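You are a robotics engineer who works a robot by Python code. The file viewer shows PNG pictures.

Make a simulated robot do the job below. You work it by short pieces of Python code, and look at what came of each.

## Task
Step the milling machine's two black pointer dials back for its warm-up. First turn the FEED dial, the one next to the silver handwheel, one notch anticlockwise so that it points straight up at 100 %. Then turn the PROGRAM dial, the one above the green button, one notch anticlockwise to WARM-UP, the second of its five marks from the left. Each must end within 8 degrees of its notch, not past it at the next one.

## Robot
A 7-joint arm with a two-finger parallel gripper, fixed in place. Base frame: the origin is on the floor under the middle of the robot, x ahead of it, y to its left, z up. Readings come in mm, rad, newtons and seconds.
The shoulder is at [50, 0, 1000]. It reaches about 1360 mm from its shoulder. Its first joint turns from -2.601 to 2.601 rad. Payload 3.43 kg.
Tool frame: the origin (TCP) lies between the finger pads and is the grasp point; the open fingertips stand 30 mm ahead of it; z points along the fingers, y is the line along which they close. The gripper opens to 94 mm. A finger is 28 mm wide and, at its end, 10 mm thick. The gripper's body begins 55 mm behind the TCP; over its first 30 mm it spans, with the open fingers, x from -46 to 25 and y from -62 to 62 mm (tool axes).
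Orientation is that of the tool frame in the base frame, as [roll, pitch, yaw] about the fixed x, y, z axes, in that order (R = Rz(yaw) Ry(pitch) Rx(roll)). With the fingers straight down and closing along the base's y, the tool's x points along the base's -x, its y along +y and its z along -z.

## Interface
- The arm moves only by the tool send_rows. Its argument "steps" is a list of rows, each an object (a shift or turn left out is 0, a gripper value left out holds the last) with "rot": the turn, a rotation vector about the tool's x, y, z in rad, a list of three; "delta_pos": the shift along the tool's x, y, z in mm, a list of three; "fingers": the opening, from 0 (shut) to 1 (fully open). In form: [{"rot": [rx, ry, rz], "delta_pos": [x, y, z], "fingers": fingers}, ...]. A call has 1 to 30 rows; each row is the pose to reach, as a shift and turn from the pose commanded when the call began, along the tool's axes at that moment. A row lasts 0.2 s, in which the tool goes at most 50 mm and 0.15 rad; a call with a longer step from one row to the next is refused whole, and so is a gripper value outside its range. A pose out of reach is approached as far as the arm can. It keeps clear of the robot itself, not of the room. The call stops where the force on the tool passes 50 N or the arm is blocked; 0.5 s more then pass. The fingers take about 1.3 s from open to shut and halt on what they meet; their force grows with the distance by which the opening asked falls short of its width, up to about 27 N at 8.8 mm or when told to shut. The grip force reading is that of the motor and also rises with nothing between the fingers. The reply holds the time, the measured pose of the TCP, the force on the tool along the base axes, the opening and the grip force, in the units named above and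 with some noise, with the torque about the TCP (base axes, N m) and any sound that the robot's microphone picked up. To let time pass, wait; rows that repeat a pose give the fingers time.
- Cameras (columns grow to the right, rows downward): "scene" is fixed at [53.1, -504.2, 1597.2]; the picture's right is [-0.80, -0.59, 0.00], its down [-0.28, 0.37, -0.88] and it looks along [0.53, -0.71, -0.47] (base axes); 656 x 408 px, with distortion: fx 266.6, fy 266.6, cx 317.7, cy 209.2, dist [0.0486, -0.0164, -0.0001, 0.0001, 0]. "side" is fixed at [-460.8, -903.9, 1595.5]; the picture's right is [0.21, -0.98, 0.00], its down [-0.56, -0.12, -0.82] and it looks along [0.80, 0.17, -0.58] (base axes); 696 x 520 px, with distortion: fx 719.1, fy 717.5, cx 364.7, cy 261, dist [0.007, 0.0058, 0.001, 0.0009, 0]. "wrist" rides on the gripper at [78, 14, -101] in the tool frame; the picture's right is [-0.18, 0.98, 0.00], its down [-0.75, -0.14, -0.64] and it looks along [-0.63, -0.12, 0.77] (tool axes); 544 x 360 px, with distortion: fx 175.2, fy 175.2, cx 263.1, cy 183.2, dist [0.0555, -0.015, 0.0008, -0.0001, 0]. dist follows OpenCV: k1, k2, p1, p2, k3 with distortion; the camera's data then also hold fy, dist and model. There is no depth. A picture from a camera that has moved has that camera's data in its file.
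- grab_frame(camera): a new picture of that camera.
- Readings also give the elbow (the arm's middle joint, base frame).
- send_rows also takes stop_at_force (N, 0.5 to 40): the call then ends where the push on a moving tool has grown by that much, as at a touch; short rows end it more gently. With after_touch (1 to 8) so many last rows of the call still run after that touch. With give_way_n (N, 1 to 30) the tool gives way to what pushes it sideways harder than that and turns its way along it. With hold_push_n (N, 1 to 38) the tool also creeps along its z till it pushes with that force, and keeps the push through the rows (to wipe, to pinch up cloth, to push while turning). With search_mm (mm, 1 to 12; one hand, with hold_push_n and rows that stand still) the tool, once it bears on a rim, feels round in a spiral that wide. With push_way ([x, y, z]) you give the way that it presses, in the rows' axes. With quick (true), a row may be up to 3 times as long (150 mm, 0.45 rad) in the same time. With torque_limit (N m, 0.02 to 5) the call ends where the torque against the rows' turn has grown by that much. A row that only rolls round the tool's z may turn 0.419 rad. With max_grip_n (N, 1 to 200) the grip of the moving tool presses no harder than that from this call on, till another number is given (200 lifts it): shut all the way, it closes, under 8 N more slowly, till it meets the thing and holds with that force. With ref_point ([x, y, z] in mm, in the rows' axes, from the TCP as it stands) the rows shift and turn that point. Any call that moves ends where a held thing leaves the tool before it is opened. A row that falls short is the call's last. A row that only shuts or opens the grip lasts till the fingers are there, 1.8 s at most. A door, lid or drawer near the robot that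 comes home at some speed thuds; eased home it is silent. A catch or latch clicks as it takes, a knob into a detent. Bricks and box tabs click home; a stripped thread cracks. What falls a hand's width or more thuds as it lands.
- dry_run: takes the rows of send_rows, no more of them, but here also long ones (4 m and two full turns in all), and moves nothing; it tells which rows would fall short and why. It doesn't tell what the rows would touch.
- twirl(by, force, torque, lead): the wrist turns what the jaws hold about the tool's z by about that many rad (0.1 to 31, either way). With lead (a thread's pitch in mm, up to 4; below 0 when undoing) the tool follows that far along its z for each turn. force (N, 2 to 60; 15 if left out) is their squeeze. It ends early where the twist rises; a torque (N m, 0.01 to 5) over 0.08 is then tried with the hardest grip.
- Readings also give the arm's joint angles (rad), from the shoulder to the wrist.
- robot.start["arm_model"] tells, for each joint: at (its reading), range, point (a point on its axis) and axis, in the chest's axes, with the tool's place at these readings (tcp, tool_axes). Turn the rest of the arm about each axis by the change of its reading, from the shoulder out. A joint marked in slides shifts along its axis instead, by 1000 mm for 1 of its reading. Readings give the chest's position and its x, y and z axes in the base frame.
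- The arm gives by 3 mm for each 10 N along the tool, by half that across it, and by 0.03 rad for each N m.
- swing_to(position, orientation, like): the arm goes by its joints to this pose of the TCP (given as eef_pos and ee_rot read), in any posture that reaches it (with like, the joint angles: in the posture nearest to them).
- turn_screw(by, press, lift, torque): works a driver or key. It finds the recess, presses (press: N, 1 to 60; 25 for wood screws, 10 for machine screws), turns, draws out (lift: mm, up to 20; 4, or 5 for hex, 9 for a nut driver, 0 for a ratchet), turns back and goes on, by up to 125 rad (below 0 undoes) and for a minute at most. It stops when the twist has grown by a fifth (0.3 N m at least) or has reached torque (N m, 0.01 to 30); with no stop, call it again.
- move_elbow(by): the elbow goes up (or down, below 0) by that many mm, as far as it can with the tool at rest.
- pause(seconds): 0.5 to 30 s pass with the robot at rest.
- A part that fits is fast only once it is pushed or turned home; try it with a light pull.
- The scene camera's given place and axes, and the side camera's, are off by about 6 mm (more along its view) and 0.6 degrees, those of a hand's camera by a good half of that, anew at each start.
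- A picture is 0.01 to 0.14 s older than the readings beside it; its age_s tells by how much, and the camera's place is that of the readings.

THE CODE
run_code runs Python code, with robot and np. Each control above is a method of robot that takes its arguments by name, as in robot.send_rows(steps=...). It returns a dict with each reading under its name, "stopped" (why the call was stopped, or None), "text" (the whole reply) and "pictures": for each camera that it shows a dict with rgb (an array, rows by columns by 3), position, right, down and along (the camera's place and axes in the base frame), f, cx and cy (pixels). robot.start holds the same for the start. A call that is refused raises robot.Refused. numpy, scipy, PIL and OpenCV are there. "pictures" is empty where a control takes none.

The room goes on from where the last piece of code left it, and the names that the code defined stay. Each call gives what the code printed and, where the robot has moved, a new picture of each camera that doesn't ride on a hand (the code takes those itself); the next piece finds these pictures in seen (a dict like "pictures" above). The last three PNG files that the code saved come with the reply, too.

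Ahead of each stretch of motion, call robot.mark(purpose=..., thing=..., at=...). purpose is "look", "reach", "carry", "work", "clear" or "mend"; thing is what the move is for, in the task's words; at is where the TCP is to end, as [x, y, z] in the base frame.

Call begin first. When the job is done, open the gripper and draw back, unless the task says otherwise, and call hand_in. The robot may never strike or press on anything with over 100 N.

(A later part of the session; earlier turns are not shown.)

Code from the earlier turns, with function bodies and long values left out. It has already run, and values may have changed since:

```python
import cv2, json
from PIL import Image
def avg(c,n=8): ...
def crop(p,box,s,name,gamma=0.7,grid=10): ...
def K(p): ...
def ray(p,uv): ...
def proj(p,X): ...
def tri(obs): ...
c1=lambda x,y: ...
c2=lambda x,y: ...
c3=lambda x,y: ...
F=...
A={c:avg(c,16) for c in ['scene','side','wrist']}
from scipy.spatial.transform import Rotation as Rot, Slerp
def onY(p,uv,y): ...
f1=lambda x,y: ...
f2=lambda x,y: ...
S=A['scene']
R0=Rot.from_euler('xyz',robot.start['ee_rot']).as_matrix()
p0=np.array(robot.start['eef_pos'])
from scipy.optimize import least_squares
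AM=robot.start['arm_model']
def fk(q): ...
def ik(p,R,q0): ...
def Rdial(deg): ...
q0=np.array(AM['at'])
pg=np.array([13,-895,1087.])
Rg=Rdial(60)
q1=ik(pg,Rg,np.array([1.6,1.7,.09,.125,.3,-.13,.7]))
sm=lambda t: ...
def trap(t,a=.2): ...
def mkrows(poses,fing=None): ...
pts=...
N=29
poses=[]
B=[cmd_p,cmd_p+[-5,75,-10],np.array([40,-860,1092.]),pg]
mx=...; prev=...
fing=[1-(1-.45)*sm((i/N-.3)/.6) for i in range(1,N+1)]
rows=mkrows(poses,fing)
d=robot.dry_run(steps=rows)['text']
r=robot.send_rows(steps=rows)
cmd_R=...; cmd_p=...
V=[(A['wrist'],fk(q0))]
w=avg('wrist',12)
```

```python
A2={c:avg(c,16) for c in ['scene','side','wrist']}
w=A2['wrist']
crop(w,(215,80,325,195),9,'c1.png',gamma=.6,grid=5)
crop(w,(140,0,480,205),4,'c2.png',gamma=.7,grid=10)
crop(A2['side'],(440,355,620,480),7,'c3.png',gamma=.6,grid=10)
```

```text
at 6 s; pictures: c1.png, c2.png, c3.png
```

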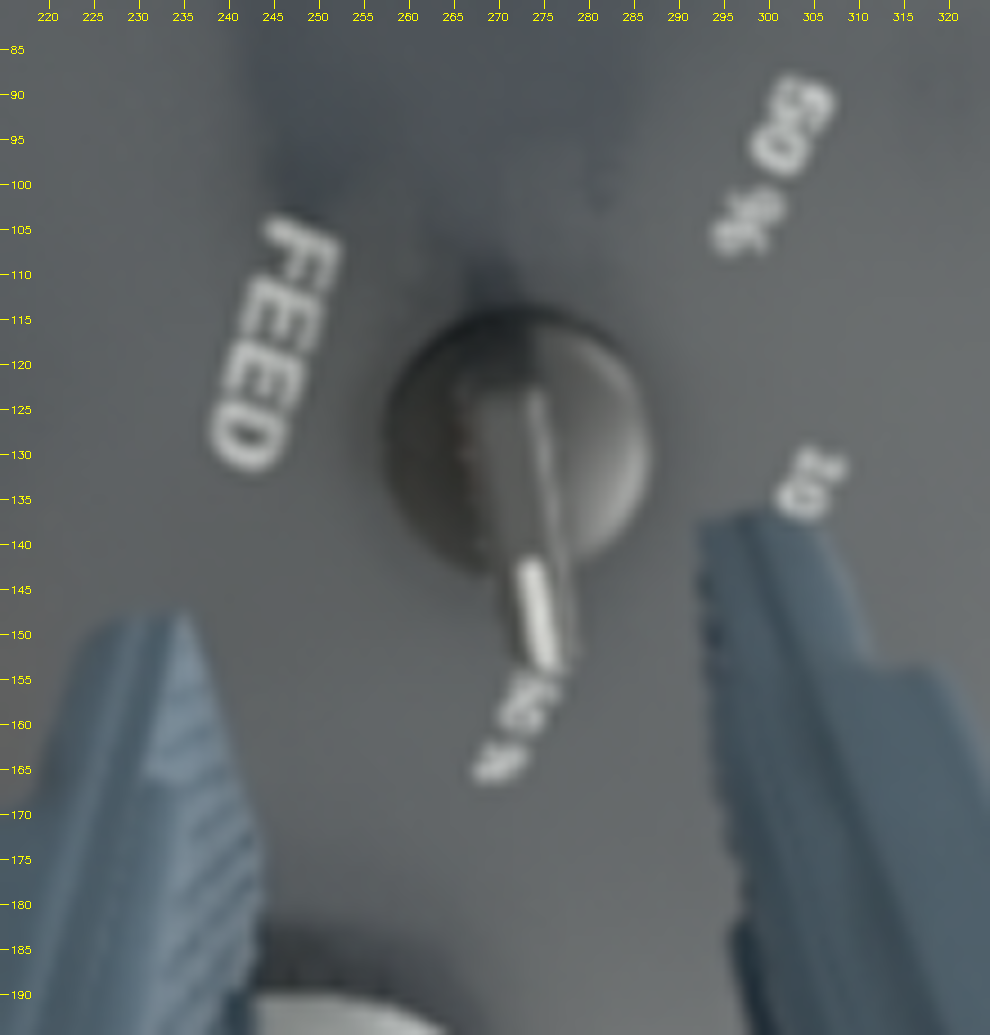

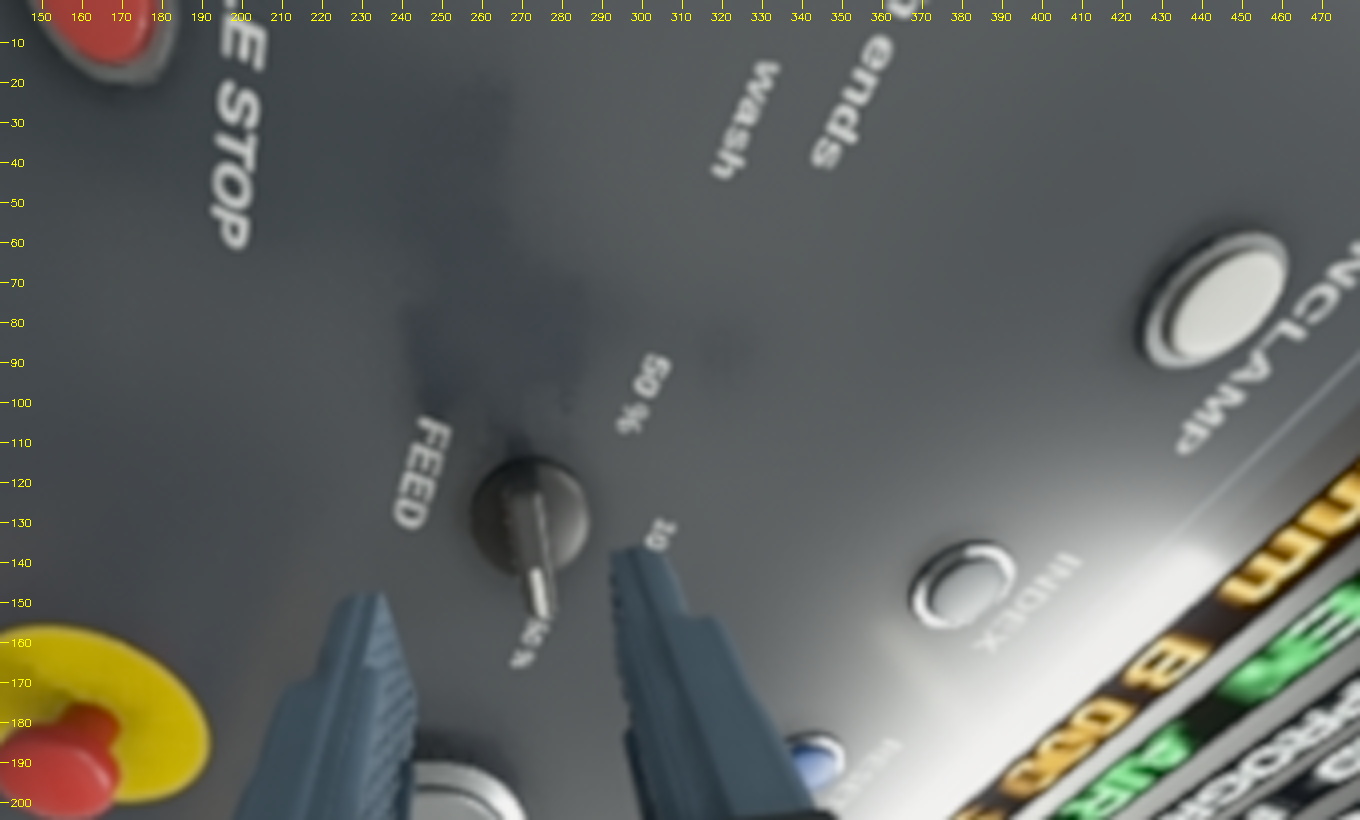

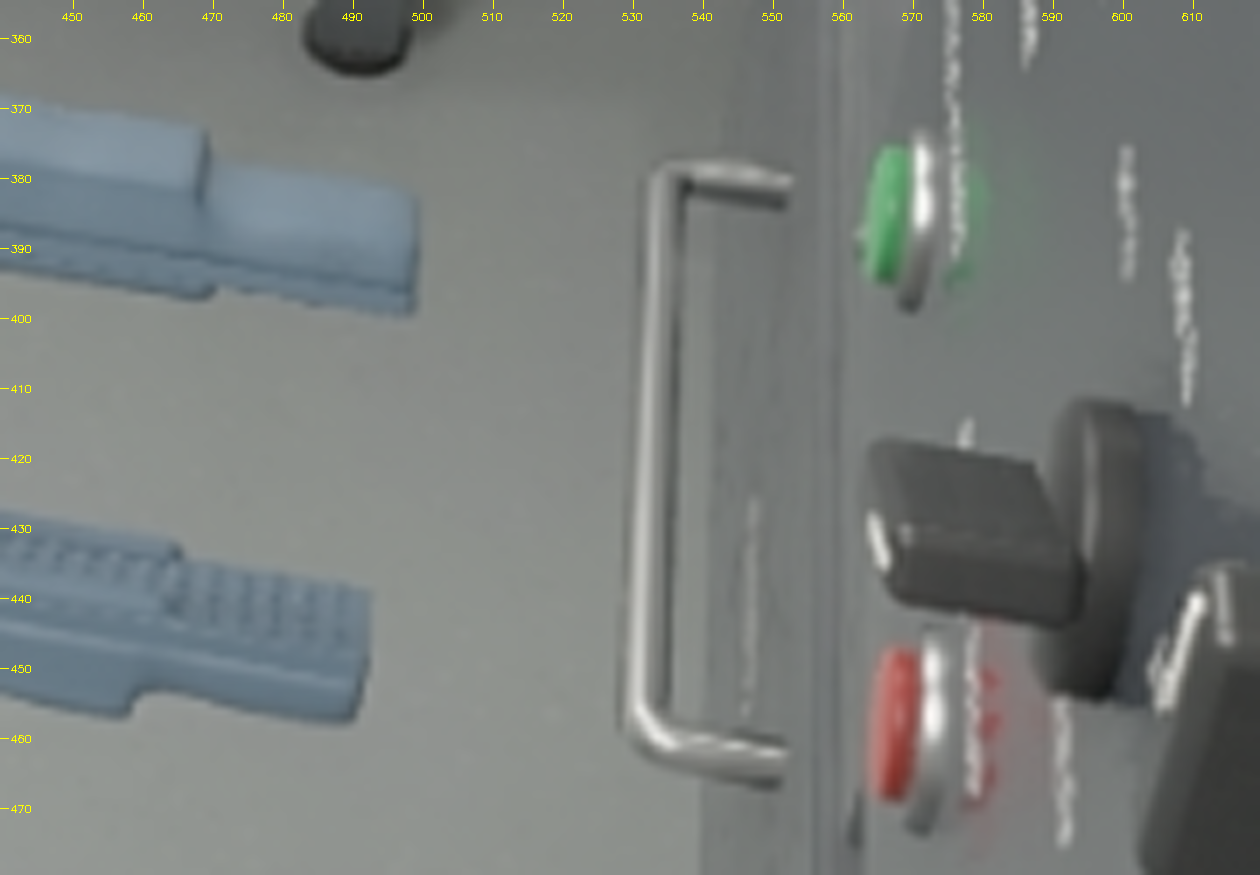

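```python
crop(A2['scene'],(415,335,495,408),12,'c1.png',gamma=.6,grid=5)
crop(A['side'],(475,140,635,220),8,'c2.png',gamma=.6,grid=10)
```

```text
at 6 s; pictures: c1.png, c2.png
```

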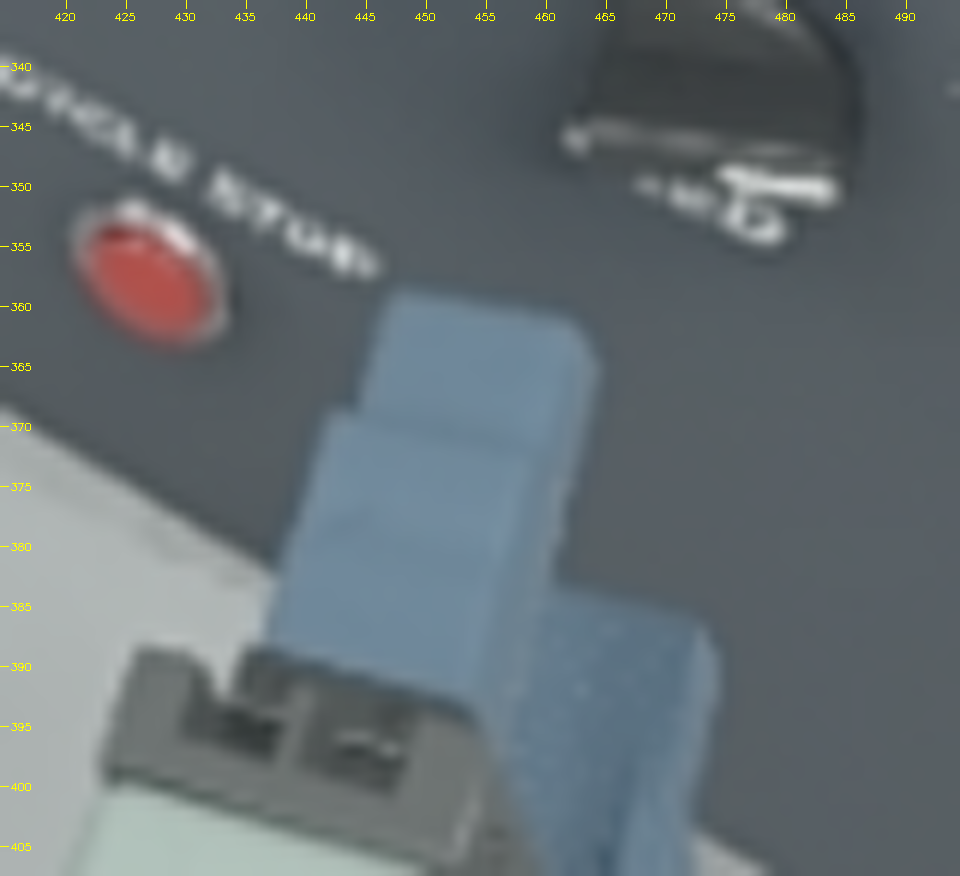

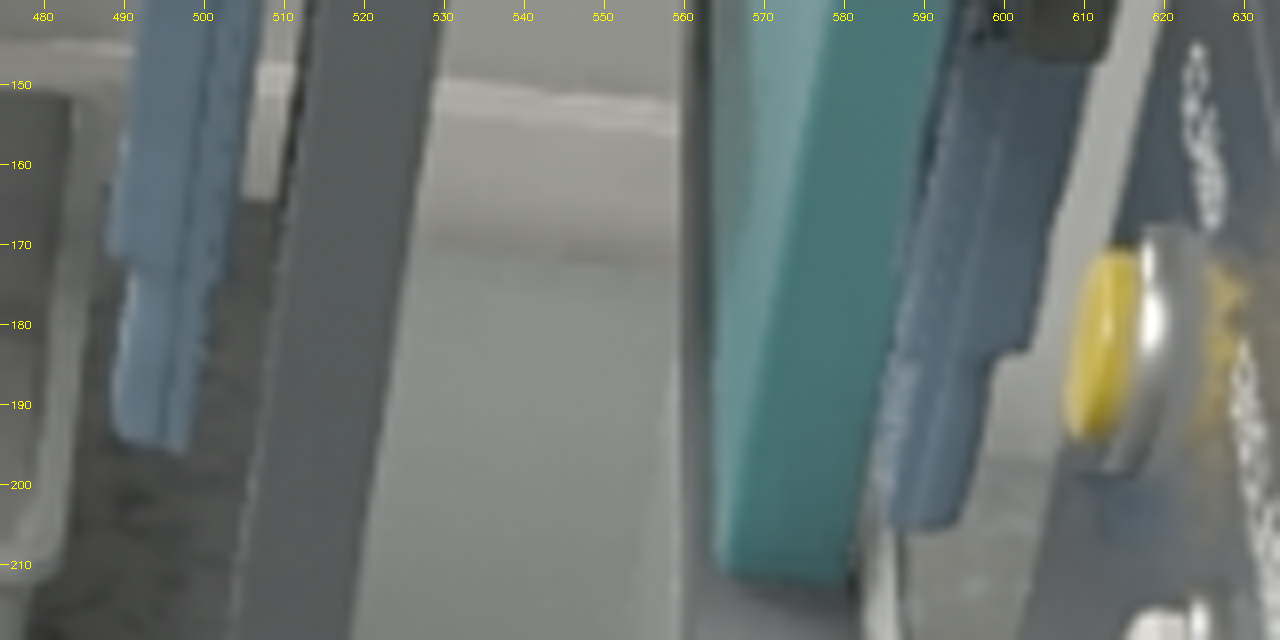

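```python
mk=lambda x0,y0,s:(lambda x,y:(x0+x/s-.5,y0+y/s-.5))
wa=mk(100,0,7); wb=mk(100,110,4); w1=mk(215,80,9); w2=mk(140,0,4); s3=mk(440,355,7); sc=mk(415,335,12); s4=mk(475,140,8)
def camR(p): return np.stack([p['right'],p['down'],p['along']],1)
# given wrist camera in tool frame, from both views
for p,(tp,tR) in [(A['wrist'],fk(q0)),(A2['wrist'],(cmd_p,cmd_R))]:
    print((tR.T@(p['position']-tp)).round(2),Rot.from_matrix(tR.T@camR(p)).as_rotvec().round(4))
tp,tR=fk(q0); CT=tR.T@(A['wrist']['position']-tp); CR=Rot.from_matrix(tR.T@camR(A['wrist'])).as_matrix()
def toolpose(p):
    R=Rot.from_matrix(camR(p)).as_matrix()@CR.T; return p['position']-R@CT,R
cams={'scene':A['scene'],'side':A['side'],'w0':A['wrist'],'w1':A2['wrist']}
obs=[]
for k,(a,b) in F.items():
    if k in('progwhite','feedwhite'): continue
    obs+=[(k,'scene',a,.5),(k,'side',b,.8)]
obs+=[('green','w0',wa(786,260),1),('jog','w0',wa(613,600),1.5),('warm','w0',wa(447,403),2.5),
 ('white','w1',w2(1229,304),1),('index','w1',w2(968,590),1),('50','w1',w1(772,168),.7),('finish','w1',w2(744,122),1),
 ('fin','scene',f1(448,562),.5),('fout','scene',f1(598,586),.5),('fin','w1',w1(529,558),.5),('fout','w1',w1(548,674),.7),('fin','side',s3(873,514),.7),('fout','side',s3(885,569),.7),
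 ('pin','scene',f2(408,528),.5),('pout','scene',f2(415,430),.5),('pin','side',c2(94,265),1),('pout','side',c2(108,205),1)]
# finger corners: (sx, y, tool-view, cam, uv, sigma)
fo=[(1,47,'w0','w0',wb(902,89),.7),(1,-47,'w0','w0',wb(426,174),.7),(-1,47,'w0','w0',wb(899,212),1.5),(-1,-47,'w0','w0',wb(471,270),1.5),
 (1,22,'w1','w1',w1(697,523),.7),(1,-22,'w1','w1',w1(187,613),.7),(-1,-22,'w1','w1',w1(264,850),1.5),
 (-1,22,'w1','side',s3(414,317),.7),(1,-22,'w1','side',s3(371,590),.7),(-1,-22,'w1','side',s3(367,655),1.5),
 (1,47,'w0','side',s4(186,454),.7),(1,-47,'w0','side',s4(888,530),.7),
 (-1,22,'w1','scene',sc(601,368),.8),(-1,-22,'w1','scene',sc(703,620),.6),(1,31,'w1','scene',sc(392,286),.8)]
names=sorted({o[0] for o in obs})
X0=np.array([tri([(cams[c],uv) for k,c,uv,s in obs if k==n])[0] for n in names])
def adj(c,x):
    p=dict(cams[c]) if isinstance(c,str) else dict(c[1]); c=c if isinstance(c,str) else c[0]
    e=x[0:6] if c=='scene' else x[6:12] if c=='side' else x[12:18]
    R=camR(p); p['position']=p['position']+R@e[:3]; R=R@Rot.from_rotvec(e[3:]).as_matrix()
    p['right'],p['down'],p['along']=R.T; return p
labels=['50','100','both','finish','oneend','warm','jog']
def res(x,show=False):
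    C={c:adj(c,x) for c in cams}; hw,tz,py,sl=x[18:22]; X=dict(zip(names,x[22:].reshape(-1,3))); r=[]
    for k,c,uv,s in obs:
        e=proj(C[c],X[k])[0]-uv; r+=list(e/s)
        if show and np.abs(e).max()>1: print(k,c,e.round(1))
    for sx,y,v,c,uv,s in fo:
        tp,tR=toolpose(cams[v]); e=proj(C[c],tp+tR@[sx*hw,y,tz])[0]-uv; r+=list(e/s)
        if show and np.abs(e).max()>1: print(sx,y,c,e.round(1))
    r+=list(x[:18]/np.array([4,4,7,.007,.007,.007]*2+[2.5,2.5,3.5,.004,.004,.004]))
    r+=[(hw-12)/3,(tz-30)/.7,sl/.03]
    for l in labels: r.append((X[l][1]-py-sl*X[l][0])/.3)
    for b in['white','index','blue']: r+=[(X[b][2]-X['yellow'][2])/.4,(X[b][1]-X['yellow'][1]-sl*(X[b][0]-X['yellow'][0]))/.4]
    r.append((X['green'][2]-X['red'][2])/.5)
    for b in['fout','pin','pout']: r.append((X[b][1]-X['fin'][1]-sl*(X[b][0]-X['fin'][0]))/.3)
    return np.array(r)
sol=least_squares(res,np.r_[np.zeros(18),12,30,-1013,0,X0.ravel()],loss='soft_l1',x_scale='jac'); xs=sol.x
res(xs,True); print(sol.cost); print(xs[:18].reshape(3,6).round(4),xs[18:22].round(4))
sd=np.sqrt(np.diag(np.linalg.inv(sol.jac.T@sol.jac)))
for n,X,s in zip(names,xs[22:].reshape(-1,3),sd[22:].reshape(-1,3)): print(n,X.round(1),s.round(1))
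print(sd[18:22])
```

```text
[  75.6    14.69 -101.2 ] [-0.5062 -0.6074  1.6751]
[ 79.54  14.63 -99.7 ] [-0.5094 -0.6097  1.6751]
warm w0 [0.7 1.9]
-1 47 w0 [-1.2 -0.5]
-1 -47 w0 [0.4 1.4]
1 22 w1 [-1.1  0.2]
1 -22 side [ 0.3 -1. ]
1 -47 side [-1.5 -0.5]
17.0047054615293
[[ 3.1507e+00 -1.8775e+00  1.0022e+00  8.9000e-03  9.8000e-03 -3.6000e-03]
 [ 3.1320e+00  2.1115e+00  6.7197e+00 -3.3000e-03 -1.0000e-03 -1.9000e-03]
 [-3.5879e+00 -3.2467e+00  3.3902e+00  1.6000e-03  3.5000e-03  4.2000e-03]] [ 1.3615300e+01  2.9793300e+01 -1.0153553e+03  1.6000000e-03]
100 [    7.4 -1015.4  1140.6] [0.9 0.8 1.1]
50 [   50.7 -1015.3  1116. ] [0.6 0.7 0.8]
blue [  -52.4 -1008.7  1242.9] [1.  1.1 0.9]
both [  130.7 -1015.1  1133.5] [1.1 0.7 1.2]
fin [   5.1 -985.3 1099.8] [0.6 0.8 0.7]
finish [  108.7 -1015.2  1111.5] [0.7 0.7 0.9]
fout [ -10.3 -985.4 1108. ] [0.7 0.8 0.8]
green [  191.  -1007.2   975.5] [1.1 1.1 1.6]
index [   32.2 -1008.7  1242.9] [0.9 0.9 0.9]
jog [  224.  -1015.   1112.5] [1.1 0.8 1.3]
oneend [  166.2 -1015.1  1151.1] [1.3 0.7 1.3]
pin [ 165.9 -985.  1102.3] [1.3 0.8 1.7]
pout [ 167.  -985.1 1119.5] [1.3 0.8 1.7]
red [   81.2 -1007.4   975.5] [1.1 1.2 1.6]
warm [  201.5 -1015.   1135.5] [1.3 0.7 1.3]
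white [  116.7 -1008.5  1243.1] [0.9 0.8 0.9]
yellow [  201.7 -1008.4  1243. ] [1.4 0.9 0.9]
[0.40757295 0.59795955 0.82725456 0.00408521]
at 6 s; pictures: none, as the robot has not moved
```

```python
for i in range(4):
    p=robot.grab_frame(camera='wrist')['pictures']['wrist']; print(p['position'],p['along'],p['right'])
print(A2['wrist']['position'],V[1][0]['position'], r['pictures'].keys())
print(toolpose(A2['wrist'])[0],Rot.from_matrix(toolpose(A2['wrist'])[1]).as_euler('xyz'))
def rect(p,cx,cz,y,half=70,s=7,gamma=.6,circ=None,ang=None):
    n=int(2*half*s); u=(np.arange(n)+.5)/s-half
    XX,ZZ=np.meshgrid(cx-u,cz-u)
    uv=proj(p,np.stack([XX.ravel(),np.full(XX.size,y),ZZ.ravel()],1)).reshape(n,n,2).astype(np.float32)
    a=cv2.remap(p['rgb'].astype(np.float32),uv[...,0],uv[...,1],cv2.INTER_CUBIC)
    a=(255*(np.clip(a,0,255)/255)**gamma).astype(np.uint8).copy(); c=n//2
    cv2.drawMarker(a,(c,c),(255,0,0),0,14,1)
    if circ: cv2.circle(a,(c,c),int(circ*s),(0,255,0),1)
    for g in (ang or []):
        d=np.array([np.sin(np.radians(g)),-np.cos(np.radians(g))]); cv2.line(a,tuple((c+d*23*s).astype(int).tolist()),tuple((c+d*half*s).astype(int).tolist()),(255,255,0),1)
    return a
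W1=adj('w1',xs); SC=adj('scene',xs); SD=adj('side',xs)
Image.fromarray(np.vstack([np.hstack([rect(c,7,1099,y,35,7,circ=rr,ang=[60,240]) for y,rr in[(-985.3,20),(-1008,21),(-1015.3,21)]]) for c in (W1,SC)])).save('c1.png')
Image.fromarray(np.hstack([rect(SC,166.3,1099,-1015.2,80,4,circ=21,ang=[-80,-40,0,40,80]),rect(SC,7,1099,-1015.2,80,4,circ=21,ang=[-60,0,60])])).save('c2.png')
a=cv2.resize((255*(A2['side']['rgb'][395:470,550:620]/255)**.6).astype(np.uint8),None,fx=12,fy=12,interpolation=cv2.INTER_CUBIC)
th=np.linspace(0,2*np.pi,60)
for y,col in[(-1015.3,(255,0,0)),(-1008,(0,255,0))]:
    uv=(proj(SD,np.stack([7+21*np.cos(th),y+0*th,1099+21*np.sin(th)],1))-[550,395]+.5)*12
    cv2.polylines(a,[uv.astype(np.int32)],True,col,1)
Image.fromarray(a).save('c3.png')
```

```text
[  89.2 -795.3 1059.9] [-0.6067 -0.7651  0.2159] [0.3332 0.0018 0.9429]
[  89.2 -795.3 1059.9] [-0.6067 -0.7651  0.2159] [0.3332 0.0018 0.9429]
[  89.2 -795.3 1059.9] [-0.6067 -0.7651  0.2159] [0.3332 0.0018 0.9429]
[  89.2 -795.3 1059.9] [-0.6067 -0.7651  0.2159] [0.3332 0.0018 0.9429]
[  89.2 -795.3 1059.9] [  89.2 -795.3 1059.9] dict_keys([])
[  16.0896835  -896.24732765 1085.14695351] [ 1.56845888  0.5231018  -0.00395281]
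at 6 s; pictures: c1.png, c2.png, c3.png
```

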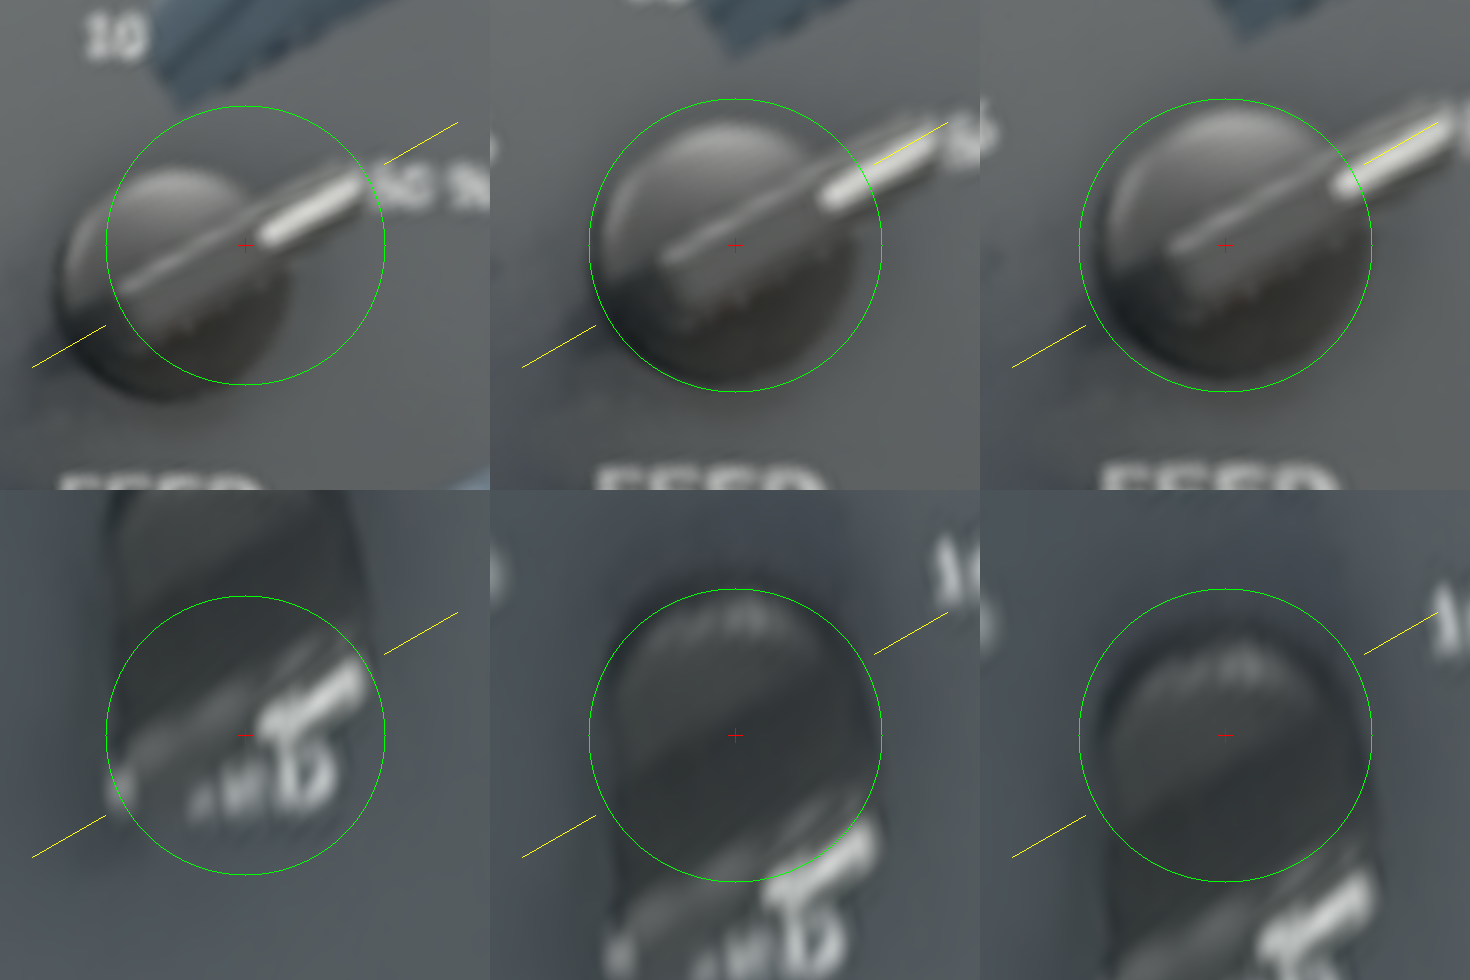

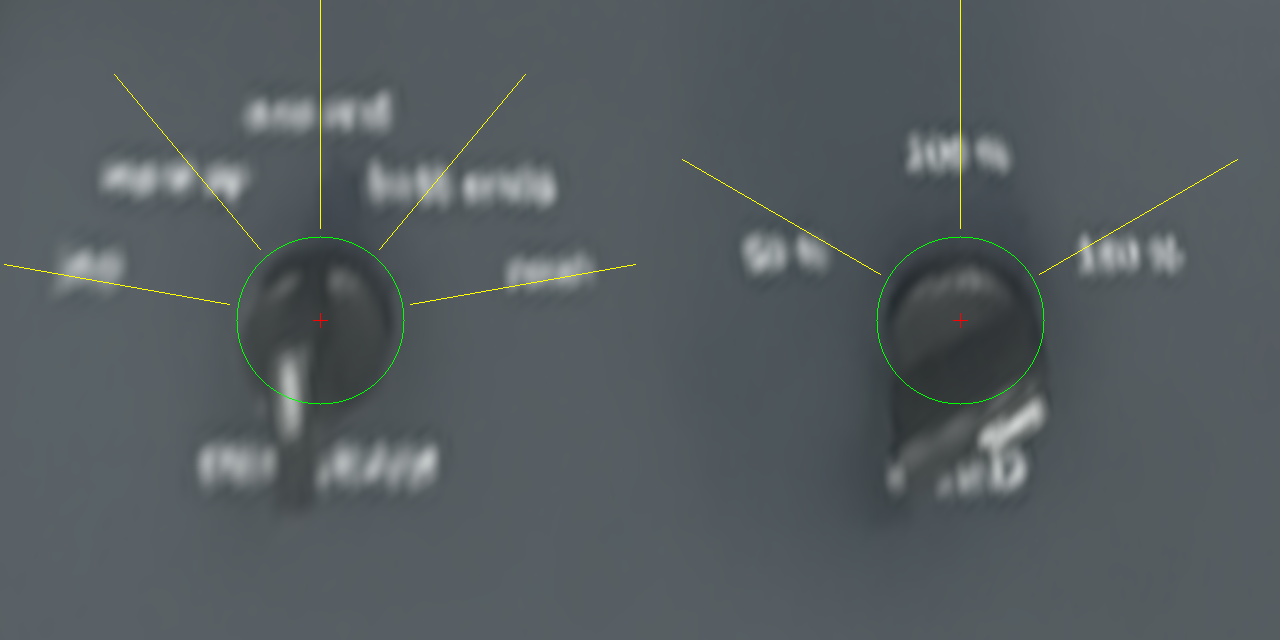

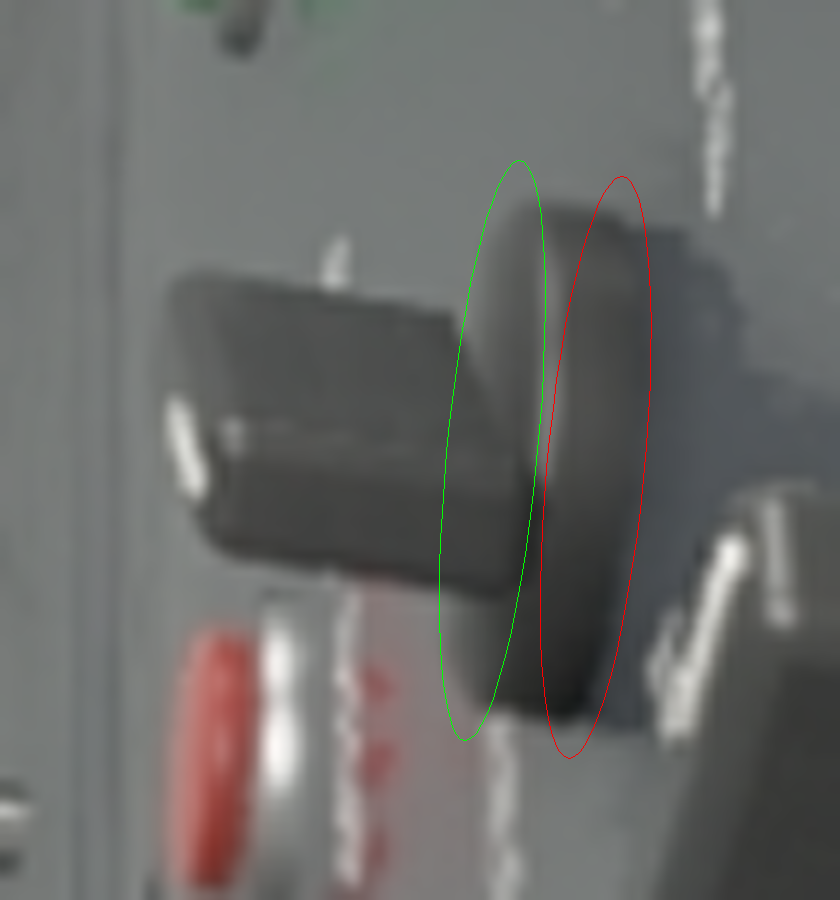

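```python
def rd(r): return np.array(r['eef_pos']),Rot.from_euler('xyz',r['ee_rot']).as_matrix()
tp1,tR1=rd(r); CT=tR1.T@(A2['wrist']['position']-tp1); CR=Rot.from_matrix(tR1.T@camR(A2['wrist'])).as_matrix(); print(CT, fk(np.array(r['joint angles']))[0])
def tie(p,tp,tR):
    p=dict(p); p['position']=tp+tR@CT; p['right'],p['down'],p['along']=(tR@CR).T; return p
def midpose(a,b): return (a[0]+b[0])/2, Rot.from_matrix([a[1],b[1]]).mean().as_matrix()
cams['w0']=tie(A['wrist'],*midpose(fk(q0),rd(robot.start))); cams['w1']=tie(A2['wrist'],*midpose((cmd_p,cmd_R),rd(r)))
sol=least_squares(res,xs,loss='soft_l1',x_scale='jac'); xs=sol.x
res(xs,True); print(sol.cost); print(xs[:18].reshape(3,6).round(4),xs[18:22].round(4))
for n,X in zip(names,xs[22:].reshape(-1,3)): print(n,X.round(1))
print(toolpose(cams['w1'])[0])
```

```text
[  78.38085383   14.5941863  -100.48503112] [  13.33769989 -896.92060658 1085.96805934]
-1 47 w0 [-1.2 -0.3]
-1 -47 w0 [0.6 1.6]
1 22 w1 [-1.2  0.3]
1 -47 side [-1.4 -0.3]
15.488465403688426
[[ 5.8603e+00 -1.7821e+00 -2.5853e+00  9.9000e-03  7.3000e-03 -3.3000e-03]
 [ 1.2527e+00  1.7289e+00  5.4191e+00 -3.9000e-03  7.0000e-04 -7.0000e-04]
 [-2.5785e+00 -8.2150e-01  4.4587e+00  3.0000e-03  2.2000e-03  3.6000e-03]] [ 1.3693600e+01  2.9919400e+01 -1.0145512e+03 -9.0000000e-04]
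100 [    5.2 -1014.6  1141.9]
50 [   48.4 -1014.6  1117.3]
blue [  -54.8 -1007.7  1244.2]
both [  128.5 -1014.7  1134.5]
fin [   2.8 -984.5 1101.2]
finish [  106.5 -1014.6  1112.8]
fout [ -12.6 -984.5 1109.4]
green [  189.6 -1007.    975.9]
index [   29.8 -1007.9  1244.2]
jog [  222.5 -1014.8  1113. ]
oneend [  164.1 -1014.7  1152.1]
pin [ 163.8 -984.6 1103.2]
pout [ 165.  -984.7 1120.4]
red [   79.5 -1007.    975.9]
warm [  199.9 -1014.7  1136.2]
white [  114.3 -1007.8  1244.4]
yellow [  199.3 -1008.   1244.3]
[  13.45 -895.3  1086.9 ]
at 6 s; pictures: none, as the robot has not moved
```

```python
def go(poses,fing=None,**kw):
    global cmd_p,cmd_R
    r=robot.send_rows(steps=mkrows(poses,fing),**kw); print(r['text'])
    if not r['stopped']: cmd_p,cmd_R=poses[-1]
    else: cmd_p,cmd_R=rd(r); print('STOPPED',r['stopped'])
    return r
FC=np.array([4.9,-962,1099.9]); a=cmd_p.copy(); N=7
poses=[(np.array([a[0]+(FC[0]-a[0])*sm(i/N/.7),a[1]+(FC[1]-a[1])*sm(i/N),a[2]+(FC[2]-a[2])*sm(i/N/.7)]),Rdial(60)) for i in range(1,N+1)]
robot.mark(purpose='reach',thing='FEED dial',at=[5,-972,1100])
r=go(poses,[.45-.1*sm(i/N) for i in range(1,N+1)])
A3={c:avg(c,12) for c in ['side','wrist']}
cams['w2']=tie(A3['wrist'],*midpose((cmd_p,cmd_R),rd(r))); W2=adj('w2',xs)
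Image.fromarray(np.hstack([rect(W2,4.9,1099.8,y,35,8,circ=19,ang=[60,240]) for y in[-984.5,-992,-1007.5]])).save('c1.png')
crop(A3['side'],(500,365,640,480),7,'c2.png',gamma=.6)
crop(A3['wrist'],(190,60,350,230),6,'c3.png',gamma=.6)
```

```text
time: 8.1
eef_pos: [4.5, -962.2, 1098.9]
ee_rot: [1.568, 0.524, -0.004]
ft_force: [-0.2, -1.2, -0.2]
moment: [0.0, -0.03, 0.01]
opening: 32.1
grasp_force: 0.0
joint angles: [1.628, 1.7, 0.12, 0.152, 0.424, -0.14, 0.627]
elbow: [9.5, -663.3, 1087.7]
joints allow a turn about the tool's z of: [2.443, -3.665]
chest position: [-0.2, -0.1, 1000.0]
chest axes: [[1.0, 0.0, 0.0], [0.0, 1.0, 0.0], [0.0, 0.0, 1.0]]
at 8 s; pictures: scene, side, c1.png, c2.png, c3.png
```

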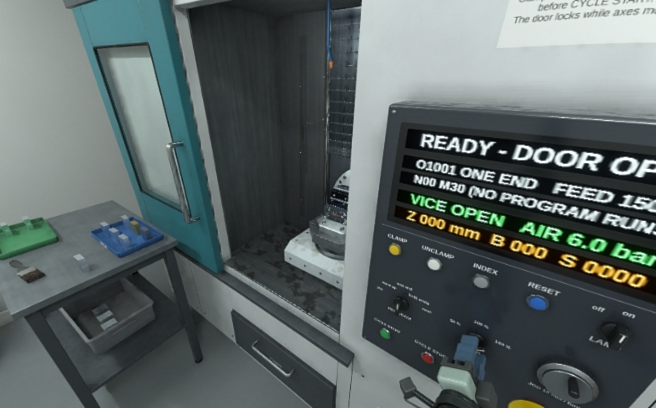

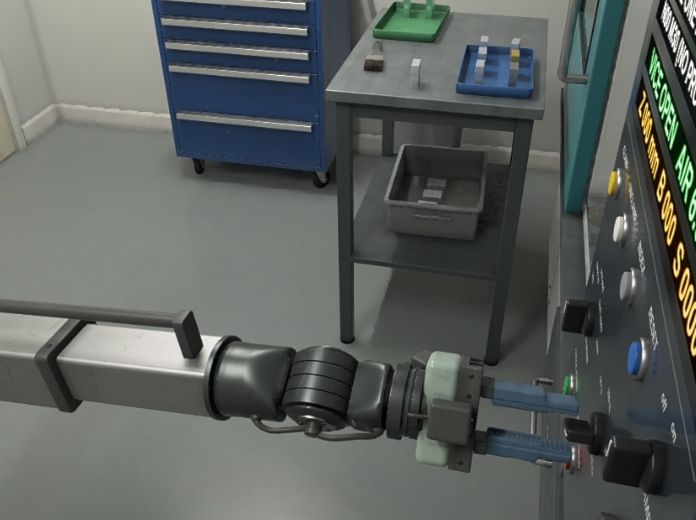

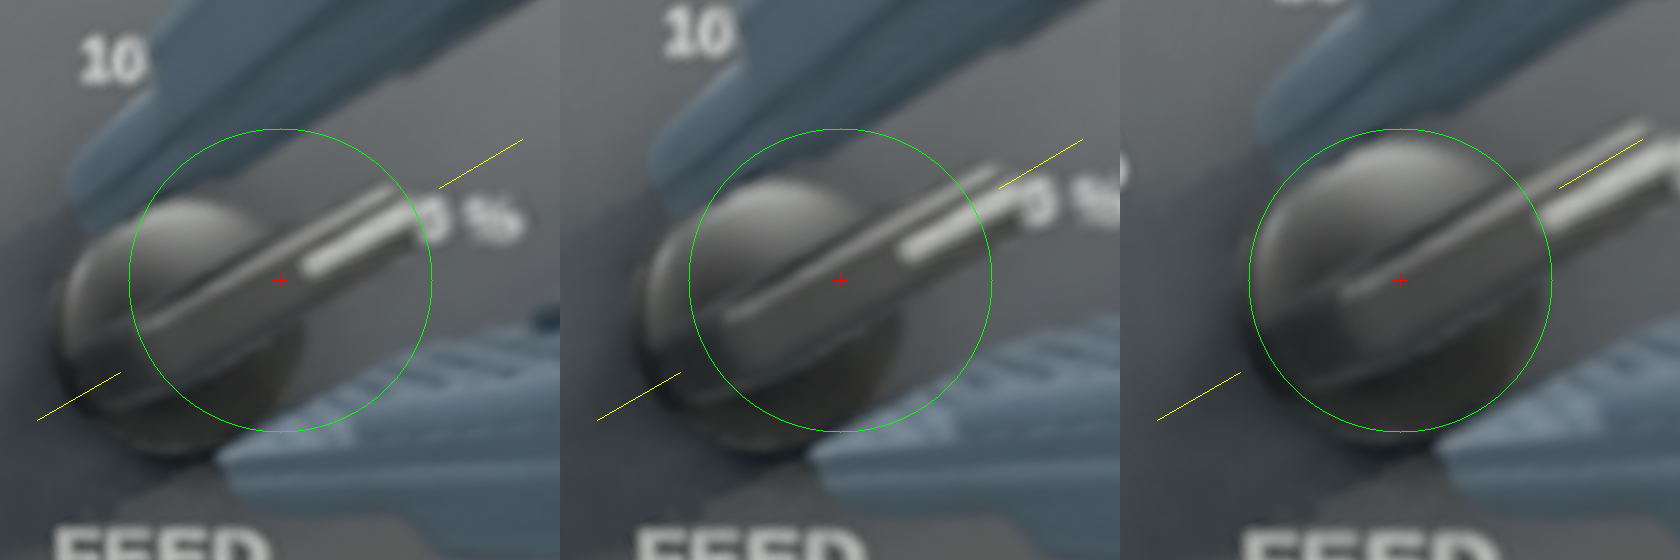

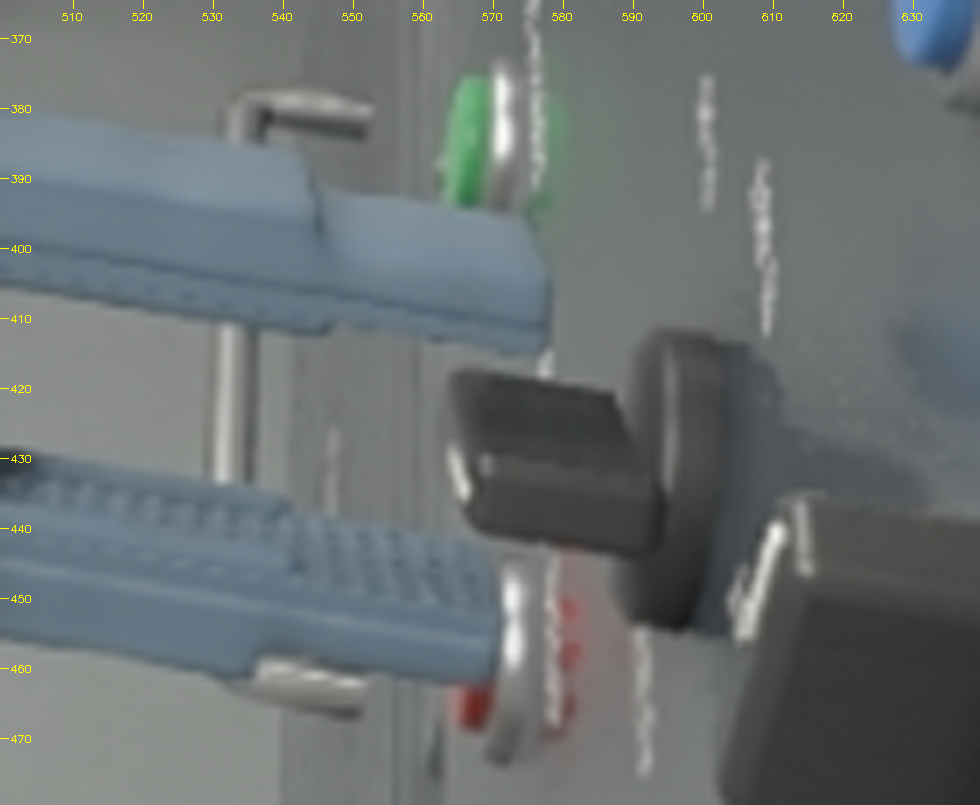

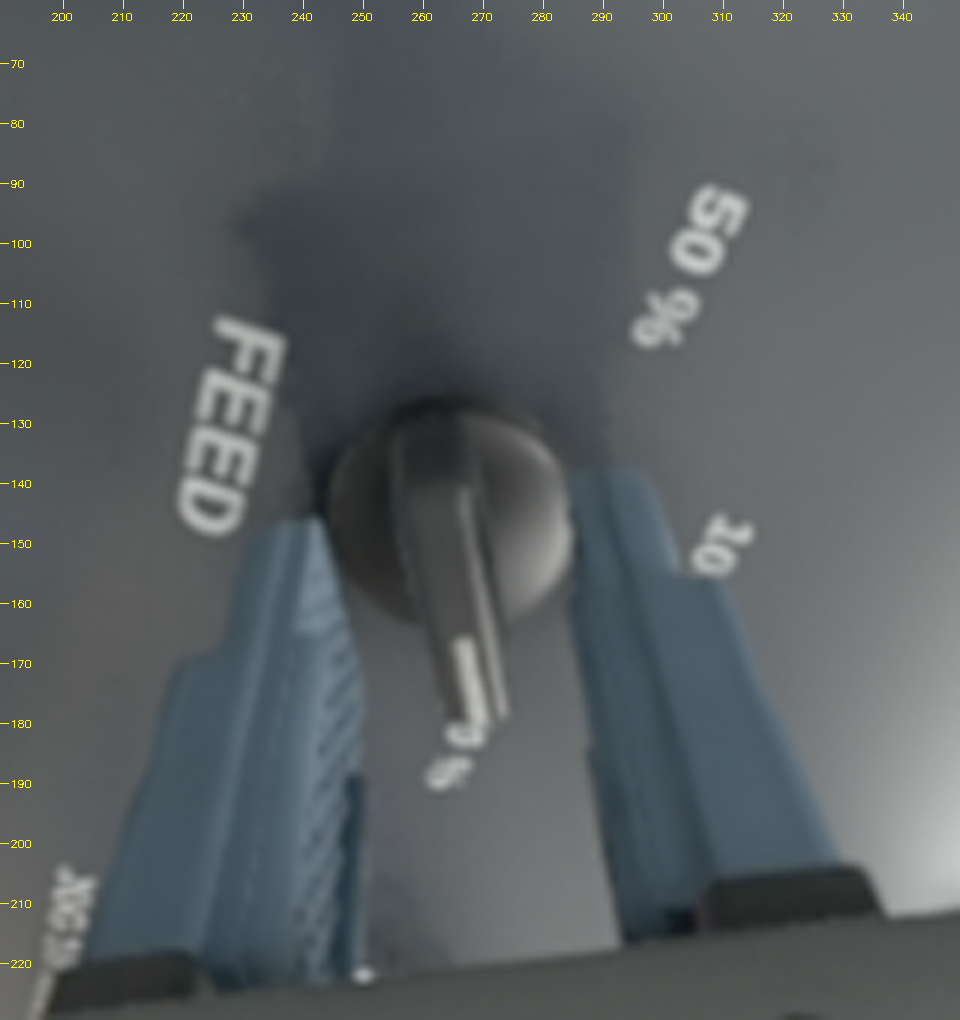

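```python
FC=np.array([5.1,-971.5,1099.9]); a=cmd_p.copy()
poses=[(a+(FC-a)*u,Rdial(60)) for u in(.4,.85,1,1,1,1)]
r=go(poses,[.3,.22,.1,0,0,0])
A3={c:avg(c,6) for c in ['side','wrist']}
crop(A3['side'],(500,365,640,480),5,'c2.png',gamma=.6)
crop(A3['wrist'],(190,80,350,230),4,'c3.png',gamma=.6)
```

```text
time: 9.4
eef_pos: [5.6, -970.3, 1100.6]
ee_rot: [1.568, 0.525, -0.003]
ft_force: [-1.1, 4.1, 0.4]
mean force: [-0.66, 4.64, 0.37]
moment: [0.06, -0.02, 0.07]
opening: 11.2
grasp_force: 27.4
joint angles: [1.628, 1.7, 0.124, 0.155, 0.414, -0.138, 0.635]
elbow: [11.2, -671.8, 1087.2]
joints allow a turn about the tool's z of: [2.443, -3.665]
chest position: [-0.2, 0.0, 1000.0]
chest axes: [[1.0, 0.0, 0.0], [0.0, 1.0, -0.0001], [0.0, 0.0001, 1.0]]
at 9 s; pictures: scene, side, c2.png, c3.png
```

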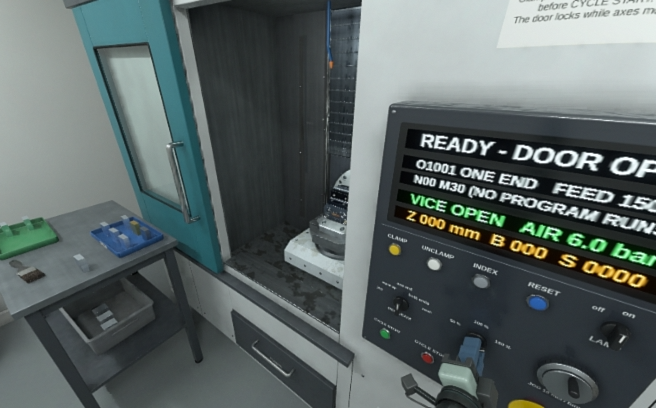

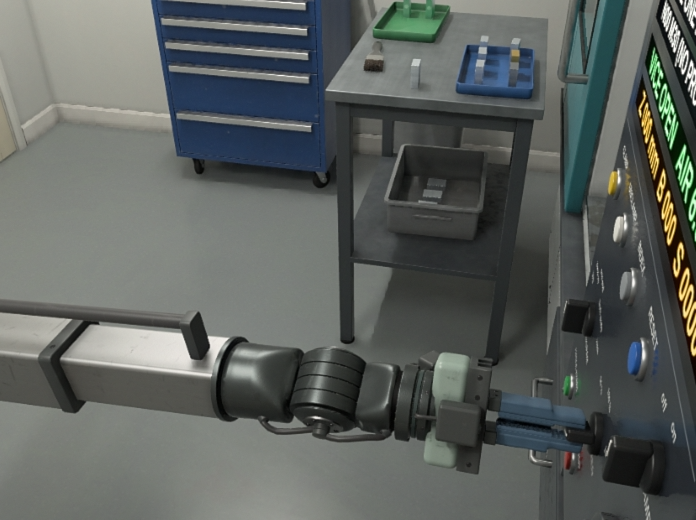

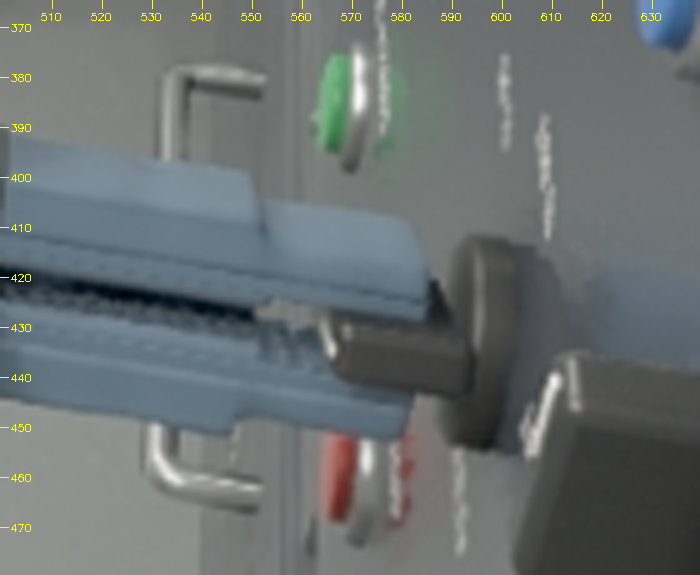

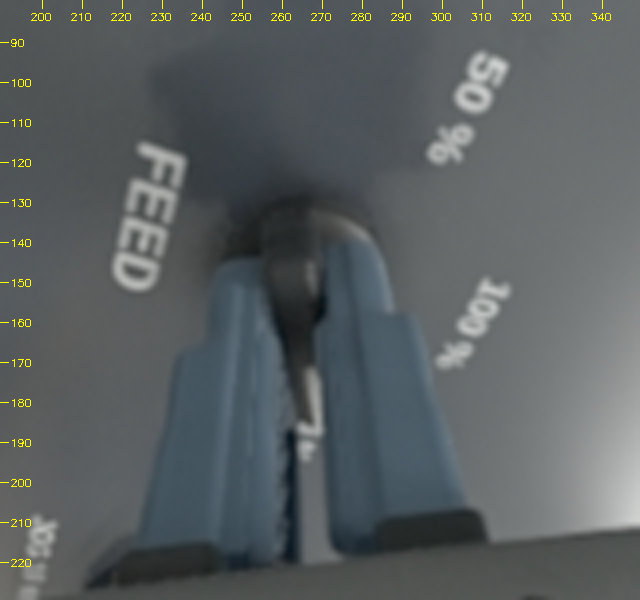

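```python
robot.mark(purpose='work',thing='FEED dial',at=[5,-970,1100])
a=cmd_p.copy(); N=10
poses=[(a+np.array([0,1.2,0])*sm(i/4),Rdial(60*(1-trap(i/N,.25)))) for i in range(1,N+1)]
r=go(poses,torque_limit=1.0)
A3={c:avg(c,6) for c in ['side','wrist']}
cams['w3']=tie(A3['wrist'],*midpose((cmd_p,cmd_R),rd(r))); W3=adj('w3',xs)
Image.fromarray(np.hstack([rect(W3,4.9,1099.8,y,55,5,circ=19,ang=[0,180]) for y in[-984.5,-1014.6]])).save('c1.png')
crop(A3['side'],(500,365,640,480),5,'c2.png',gamma=.6)
crop(A3['wrist'],(0,0,544,360),2,'c3.png',gamma=.6,grid=50)
```

```text
time: 11.7
eef_pos: [5.7, -970.3, 1100.7]
ee_rot: [-0.326, 1.567, -1.896]
ft_force: [-2.1, -0.1, -0.1]
moment: [0.09, -0.02, -0.16]
opening: 11.2
grasp_force: 26.8
joint angles: [1.628, 1.7, 0.124, 0.154, 0.426, -0.138, -0.424]
elbow: [11.0, -673.1, 1084.9]
joints allow a turn about the tool's z of: [3.491, -2.618]
chest position: [-0.2, -0.1, 1000.0]
chest axes: [[1.0, 0.0, 0.0001], [0.0, 1.0, 0.0], [-0.0001, 0.0, 1.0]]
heard: click
at 12 s; pictures: scene, side, c1.png, c2.png, c3.png
```

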